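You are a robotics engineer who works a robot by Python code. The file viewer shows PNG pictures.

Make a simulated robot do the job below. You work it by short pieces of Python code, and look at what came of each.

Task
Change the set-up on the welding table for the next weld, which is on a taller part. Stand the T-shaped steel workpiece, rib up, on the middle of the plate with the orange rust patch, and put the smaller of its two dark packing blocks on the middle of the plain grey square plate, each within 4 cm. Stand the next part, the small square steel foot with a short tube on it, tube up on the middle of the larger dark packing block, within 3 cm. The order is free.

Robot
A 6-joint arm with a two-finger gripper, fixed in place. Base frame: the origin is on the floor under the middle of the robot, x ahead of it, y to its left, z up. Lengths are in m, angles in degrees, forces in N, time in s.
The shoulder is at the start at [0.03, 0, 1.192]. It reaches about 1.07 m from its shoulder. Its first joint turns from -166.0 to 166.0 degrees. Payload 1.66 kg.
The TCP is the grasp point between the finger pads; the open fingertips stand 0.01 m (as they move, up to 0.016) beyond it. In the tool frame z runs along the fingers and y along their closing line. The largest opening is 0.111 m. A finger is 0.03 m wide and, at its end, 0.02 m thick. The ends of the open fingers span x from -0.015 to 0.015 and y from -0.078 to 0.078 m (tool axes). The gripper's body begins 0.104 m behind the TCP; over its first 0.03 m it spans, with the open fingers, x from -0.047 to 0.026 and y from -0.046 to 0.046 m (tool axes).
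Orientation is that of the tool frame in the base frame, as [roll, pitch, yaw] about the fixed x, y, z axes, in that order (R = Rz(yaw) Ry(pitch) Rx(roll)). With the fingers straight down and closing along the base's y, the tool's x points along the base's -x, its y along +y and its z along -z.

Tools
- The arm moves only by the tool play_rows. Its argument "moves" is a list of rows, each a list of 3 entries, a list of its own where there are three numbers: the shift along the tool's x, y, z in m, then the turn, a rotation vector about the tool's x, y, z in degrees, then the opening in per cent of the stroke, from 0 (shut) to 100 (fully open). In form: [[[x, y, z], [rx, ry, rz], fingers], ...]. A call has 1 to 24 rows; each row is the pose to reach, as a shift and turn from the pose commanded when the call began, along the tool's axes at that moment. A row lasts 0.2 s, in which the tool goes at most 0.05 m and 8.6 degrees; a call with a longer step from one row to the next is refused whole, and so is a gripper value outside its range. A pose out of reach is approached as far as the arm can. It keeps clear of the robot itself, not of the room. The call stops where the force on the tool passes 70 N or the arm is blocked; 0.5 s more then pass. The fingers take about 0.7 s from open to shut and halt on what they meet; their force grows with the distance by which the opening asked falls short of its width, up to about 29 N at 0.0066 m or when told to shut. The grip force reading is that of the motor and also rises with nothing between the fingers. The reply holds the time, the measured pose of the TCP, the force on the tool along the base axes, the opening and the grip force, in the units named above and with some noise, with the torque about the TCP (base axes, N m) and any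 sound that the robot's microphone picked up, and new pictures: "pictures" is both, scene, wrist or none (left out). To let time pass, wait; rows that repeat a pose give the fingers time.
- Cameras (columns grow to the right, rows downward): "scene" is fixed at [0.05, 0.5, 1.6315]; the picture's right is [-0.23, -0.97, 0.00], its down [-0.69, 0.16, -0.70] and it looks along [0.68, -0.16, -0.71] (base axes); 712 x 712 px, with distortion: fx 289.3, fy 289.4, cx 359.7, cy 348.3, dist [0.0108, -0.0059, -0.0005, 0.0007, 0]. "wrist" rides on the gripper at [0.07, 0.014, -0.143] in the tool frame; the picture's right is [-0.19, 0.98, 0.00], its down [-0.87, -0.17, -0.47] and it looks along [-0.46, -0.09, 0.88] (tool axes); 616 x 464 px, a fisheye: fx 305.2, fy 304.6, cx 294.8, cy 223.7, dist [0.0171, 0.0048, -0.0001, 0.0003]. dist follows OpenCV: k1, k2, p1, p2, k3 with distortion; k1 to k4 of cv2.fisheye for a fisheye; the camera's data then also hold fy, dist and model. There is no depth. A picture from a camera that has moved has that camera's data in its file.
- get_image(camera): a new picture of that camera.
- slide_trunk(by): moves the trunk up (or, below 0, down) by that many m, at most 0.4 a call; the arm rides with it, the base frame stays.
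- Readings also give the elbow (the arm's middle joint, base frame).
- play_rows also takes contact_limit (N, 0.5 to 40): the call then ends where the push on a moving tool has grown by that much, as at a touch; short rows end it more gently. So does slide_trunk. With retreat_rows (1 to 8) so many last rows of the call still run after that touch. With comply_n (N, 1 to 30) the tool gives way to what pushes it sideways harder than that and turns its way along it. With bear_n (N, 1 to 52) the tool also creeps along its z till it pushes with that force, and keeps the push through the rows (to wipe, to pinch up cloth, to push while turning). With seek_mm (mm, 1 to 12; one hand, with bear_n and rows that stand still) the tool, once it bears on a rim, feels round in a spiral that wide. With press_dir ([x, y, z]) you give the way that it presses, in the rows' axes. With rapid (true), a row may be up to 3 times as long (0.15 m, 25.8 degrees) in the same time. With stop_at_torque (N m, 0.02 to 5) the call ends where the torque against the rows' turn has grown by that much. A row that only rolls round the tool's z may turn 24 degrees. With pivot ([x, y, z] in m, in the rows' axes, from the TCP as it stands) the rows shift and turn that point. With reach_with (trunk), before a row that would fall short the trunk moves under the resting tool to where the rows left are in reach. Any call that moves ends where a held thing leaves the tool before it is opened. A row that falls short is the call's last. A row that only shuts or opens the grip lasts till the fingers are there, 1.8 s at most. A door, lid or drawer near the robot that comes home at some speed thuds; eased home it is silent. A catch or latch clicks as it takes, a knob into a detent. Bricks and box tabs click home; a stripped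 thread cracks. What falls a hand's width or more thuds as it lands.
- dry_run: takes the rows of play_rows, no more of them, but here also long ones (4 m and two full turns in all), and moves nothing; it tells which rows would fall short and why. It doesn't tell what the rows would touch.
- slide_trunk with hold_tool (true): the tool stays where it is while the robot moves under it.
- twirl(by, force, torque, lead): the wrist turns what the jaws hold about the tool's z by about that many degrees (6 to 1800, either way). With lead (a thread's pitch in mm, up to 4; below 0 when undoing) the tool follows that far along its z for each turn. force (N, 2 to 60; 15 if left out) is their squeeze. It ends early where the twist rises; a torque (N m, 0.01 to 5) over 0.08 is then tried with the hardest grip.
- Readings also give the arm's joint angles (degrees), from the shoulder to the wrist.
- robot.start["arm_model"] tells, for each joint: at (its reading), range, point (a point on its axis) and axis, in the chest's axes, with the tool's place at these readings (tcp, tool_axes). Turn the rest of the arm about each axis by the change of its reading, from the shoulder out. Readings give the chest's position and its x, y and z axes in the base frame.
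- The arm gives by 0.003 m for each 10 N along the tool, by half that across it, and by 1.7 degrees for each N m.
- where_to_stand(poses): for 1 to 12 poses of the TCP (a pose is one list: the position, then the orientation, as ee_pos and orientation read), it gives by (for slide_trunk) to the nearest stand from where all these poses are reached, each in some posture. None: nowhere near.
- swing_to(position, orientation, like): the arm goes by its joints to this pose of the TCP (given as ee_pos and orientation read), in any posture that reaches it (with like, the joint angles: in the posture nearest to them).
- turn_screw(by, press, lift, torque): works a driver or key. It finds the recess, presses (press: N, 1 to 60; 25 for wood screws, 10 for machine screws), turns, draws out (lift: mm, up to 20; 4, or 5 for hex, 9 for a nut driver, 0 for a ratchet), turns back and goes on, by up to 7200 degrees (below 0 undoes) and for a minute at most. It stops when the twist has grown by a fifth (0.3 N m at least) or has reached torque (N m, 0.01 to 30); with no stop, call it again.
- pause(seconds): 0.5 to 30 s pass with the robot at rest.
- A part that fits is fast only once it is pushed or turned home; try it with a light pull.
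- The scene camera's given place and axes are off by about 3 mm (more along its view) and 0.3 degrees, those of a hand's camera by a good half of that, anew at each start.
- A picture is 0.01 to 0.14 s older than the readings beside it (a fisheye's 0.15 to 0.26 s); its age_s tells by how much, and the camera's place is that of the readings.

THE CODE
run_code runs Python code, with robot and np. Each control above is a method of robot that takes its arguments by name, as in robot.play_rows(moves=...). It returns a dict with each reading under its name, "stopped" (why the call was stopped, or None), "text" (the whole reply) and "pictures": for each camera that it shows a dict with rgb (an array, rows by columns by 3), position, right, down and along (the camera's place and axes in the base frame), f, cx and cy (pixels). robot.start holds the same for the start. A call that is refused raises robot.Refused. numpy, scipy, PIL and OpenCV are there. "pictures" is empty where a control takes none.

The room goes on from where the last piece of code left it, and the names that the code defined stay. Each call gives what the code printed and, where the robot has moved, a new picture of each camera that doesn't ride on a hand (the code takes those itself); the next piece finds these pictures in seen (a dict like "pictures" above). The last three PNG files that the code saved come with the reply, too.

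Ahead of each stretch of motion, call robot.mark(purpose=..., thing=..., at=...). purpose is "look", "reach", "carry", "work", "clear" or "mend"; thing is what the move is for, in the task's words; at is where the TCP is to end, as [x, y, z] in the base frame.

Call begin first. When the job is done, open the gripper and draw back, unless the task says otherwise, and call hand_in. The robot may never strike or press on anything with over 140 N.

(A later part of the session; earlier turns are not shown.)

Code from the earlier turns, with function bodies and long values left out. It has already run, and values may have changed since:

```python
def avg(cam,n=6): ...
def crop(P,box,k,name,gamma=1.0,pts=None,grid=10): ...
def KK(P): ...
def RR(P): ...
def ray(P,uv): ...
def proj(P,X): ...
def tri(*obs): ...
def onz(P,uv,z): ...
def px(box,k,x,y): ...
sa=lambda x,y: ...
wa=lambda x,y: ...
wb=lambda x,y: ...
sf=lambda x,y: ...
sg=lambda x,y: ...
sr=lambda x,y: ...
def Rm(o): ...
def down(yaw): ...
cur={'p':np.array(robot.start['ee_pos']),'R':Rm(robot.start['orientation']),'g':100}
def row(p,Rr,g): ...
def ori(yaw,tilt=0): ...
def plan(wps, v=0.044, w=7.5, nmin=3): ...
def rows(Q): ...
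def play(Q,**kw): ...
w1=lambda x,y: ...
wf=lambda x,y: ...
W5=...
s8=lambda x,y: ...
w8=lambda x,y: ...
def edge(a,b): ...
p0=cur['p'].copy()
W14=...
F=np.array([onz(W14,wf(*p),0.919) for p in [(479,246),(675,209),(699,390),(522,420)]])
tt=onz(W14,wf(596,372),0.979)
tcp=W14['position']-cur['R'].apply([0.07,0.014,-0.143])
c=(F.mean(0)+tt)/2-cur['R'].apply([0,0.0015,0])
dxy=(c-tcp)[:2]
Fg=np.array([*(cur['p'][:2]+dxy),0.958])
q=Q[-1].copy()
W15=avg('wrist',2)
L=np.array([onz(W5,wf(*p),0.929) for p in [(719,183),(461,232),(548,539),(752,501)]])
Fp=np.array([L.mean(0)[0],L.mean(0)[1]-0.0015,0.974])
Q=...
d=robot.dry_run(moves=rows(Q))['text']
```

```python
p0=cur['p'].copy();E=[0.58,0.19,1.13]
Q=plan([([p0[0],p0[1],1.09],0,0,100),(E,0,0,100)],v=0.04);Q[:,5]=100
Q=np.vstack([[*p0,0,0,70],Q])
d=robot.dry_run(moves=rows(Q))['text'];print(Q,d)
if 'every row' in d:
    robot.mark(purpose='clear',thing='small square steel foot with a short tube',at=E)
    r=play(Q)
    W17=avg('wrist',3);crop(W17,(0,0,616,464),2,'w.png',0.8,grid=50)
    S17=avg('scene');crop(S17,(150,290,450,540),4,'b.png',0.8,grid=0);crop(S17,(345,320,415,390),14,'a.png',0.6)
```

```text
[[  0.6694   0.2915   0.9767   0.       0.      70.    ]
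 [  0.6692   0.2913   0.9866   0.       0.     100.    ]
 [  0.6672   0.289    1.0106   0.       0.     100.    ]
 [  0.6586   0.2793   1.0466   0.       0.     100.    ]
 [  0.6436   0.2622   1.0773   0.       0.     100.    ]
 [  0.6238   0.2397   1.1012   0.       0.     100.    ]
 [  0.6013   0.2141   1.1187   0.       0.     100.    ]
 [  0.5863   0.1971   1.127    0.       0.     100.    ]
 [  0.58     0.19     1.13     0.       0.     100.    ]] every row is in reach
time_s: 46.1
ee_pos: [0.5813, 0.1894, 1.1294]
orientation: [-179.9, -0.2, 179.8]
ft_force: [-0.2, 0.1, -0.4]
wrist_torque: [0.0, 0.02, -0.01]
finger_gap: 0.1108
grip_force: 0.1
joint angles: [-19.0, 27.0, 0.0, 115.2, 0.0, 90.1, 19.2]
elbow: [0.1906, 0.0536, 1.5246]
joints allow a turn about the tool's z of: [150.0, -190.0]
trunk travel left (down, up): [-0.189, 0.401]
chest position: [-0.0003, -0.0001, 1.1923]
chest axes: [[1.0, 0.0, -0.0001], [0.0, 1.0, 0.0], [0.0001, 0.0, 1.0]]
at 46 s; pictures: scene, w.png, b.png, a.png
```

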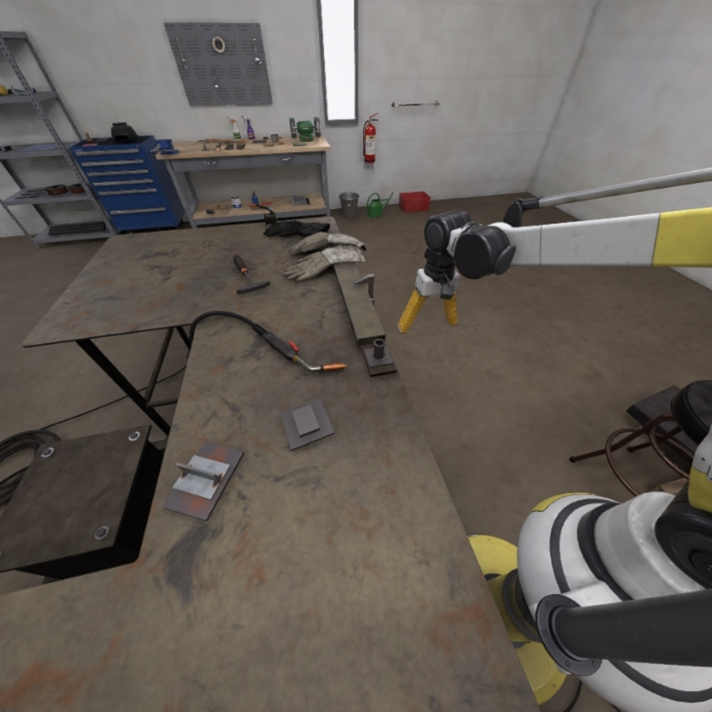

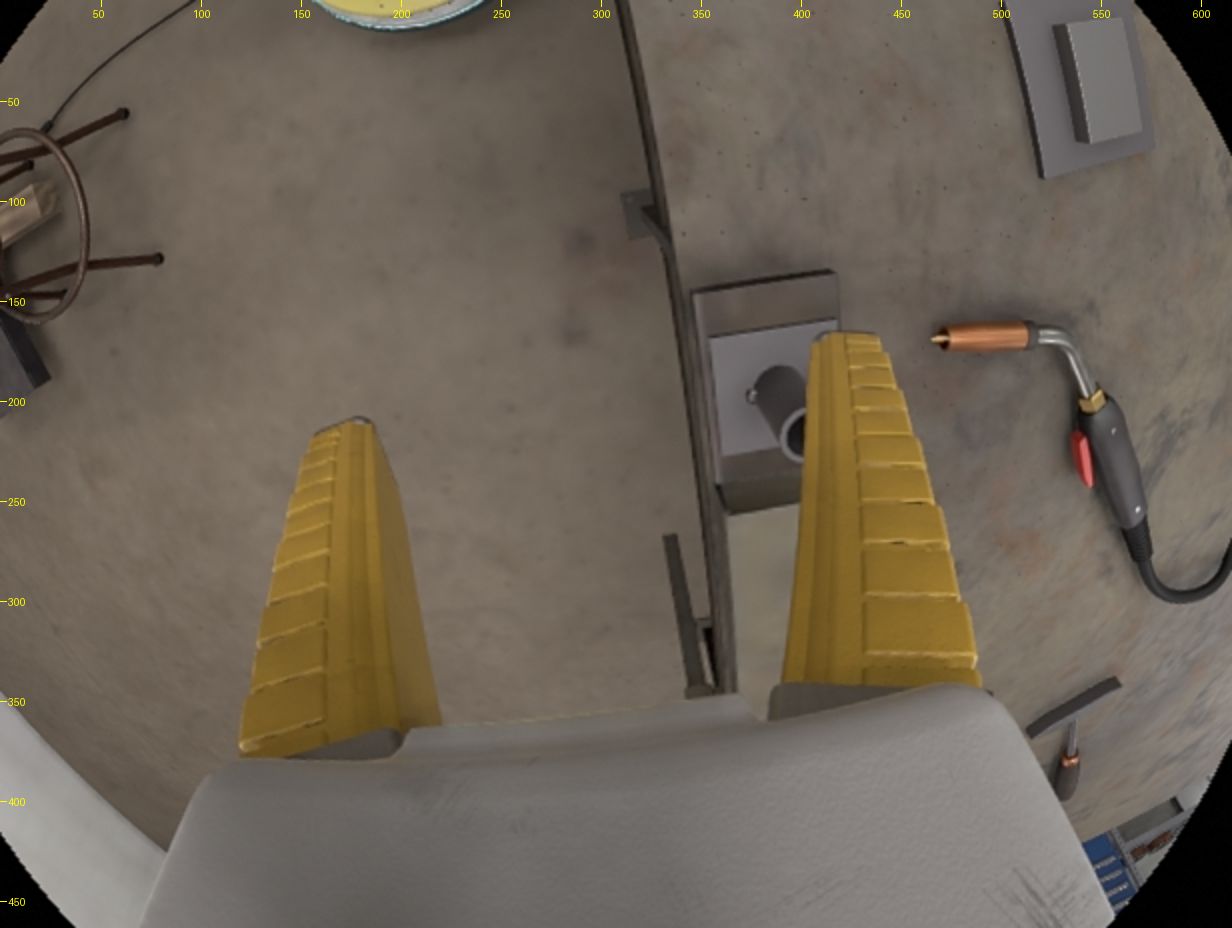

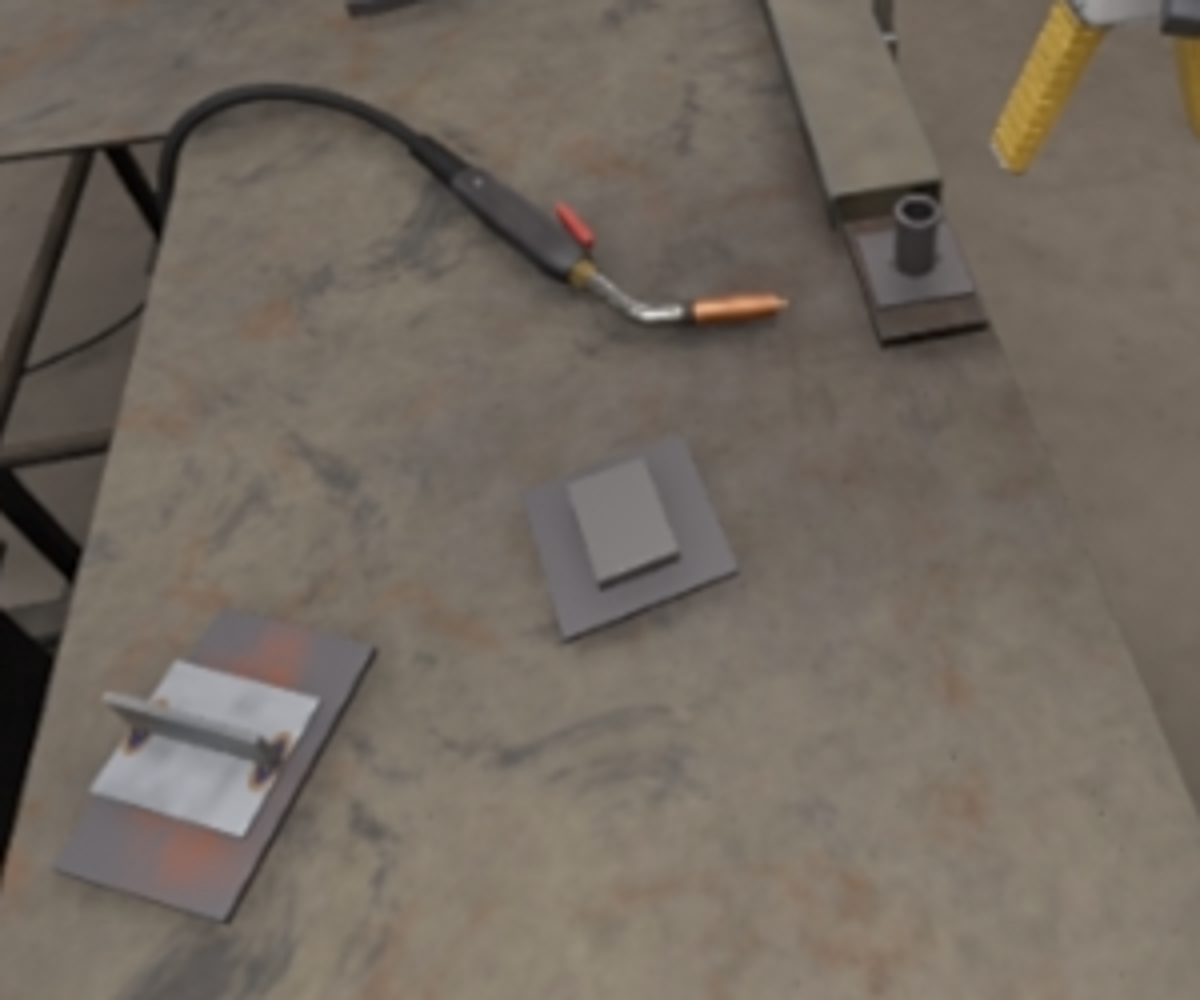

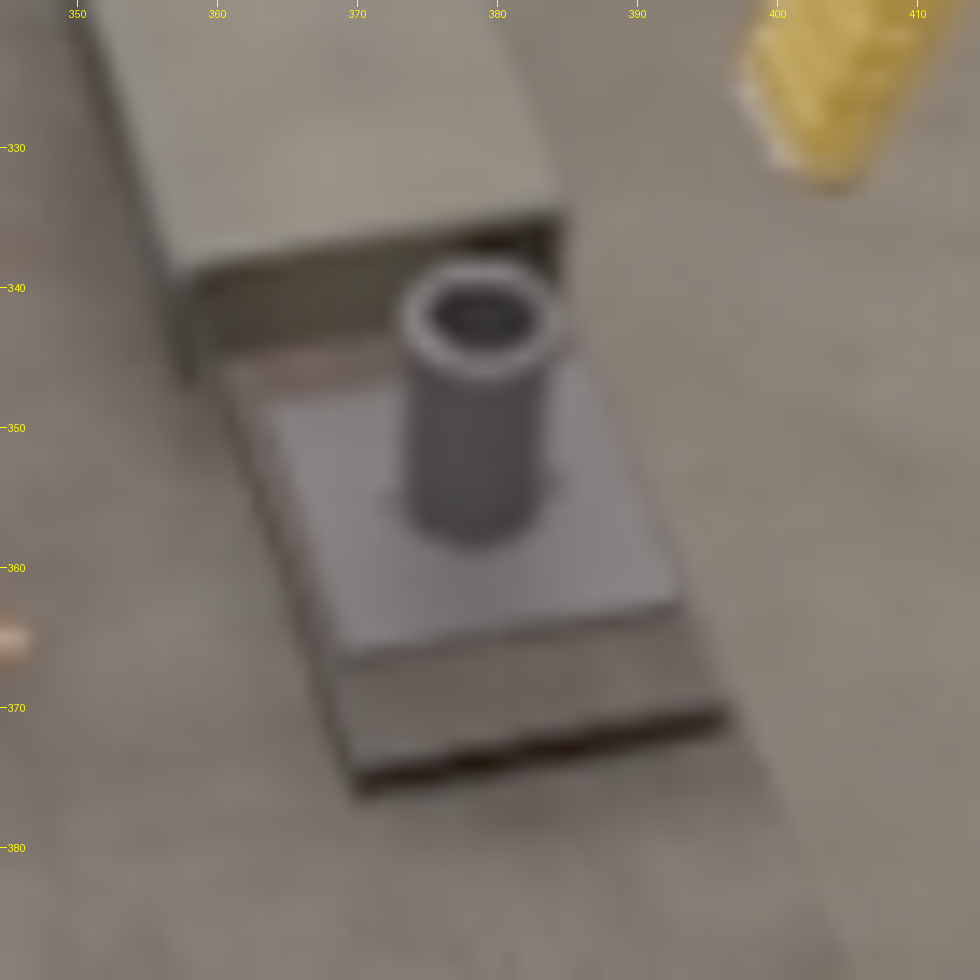

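```python
m=lambda f,ps,z:np.mean([onz(S17,f(*p),z) for p in ps],0)[:2]
print('T',m(sr,[(393,198),(752,293),(560,642),(172,528)],0.927)-m(sr,[(518,62),(888,168),(511,850),(80,718)],0.921))
print('block',m(sg,[(285,276),(531,185),(648,491),(388,592)],0.935)-m(sg,[(842,548),(657,101),(137,300),(272,778)],0.921))
print('foot',m(sa,[(262,406),(582,358),(686,602),(348,655)],0.934)-m(sa,[(215,362),(560,312),(728,705),(352,772)],0.929))
```

```text
T [0.0029 0.0075]
block [0.0011 0.0016]
foot [ 0.0034 -0.0026]
at 46 s; pictures: none, as the robot has not moved
```

Request:
hand_in()

```text
Handed in.
```

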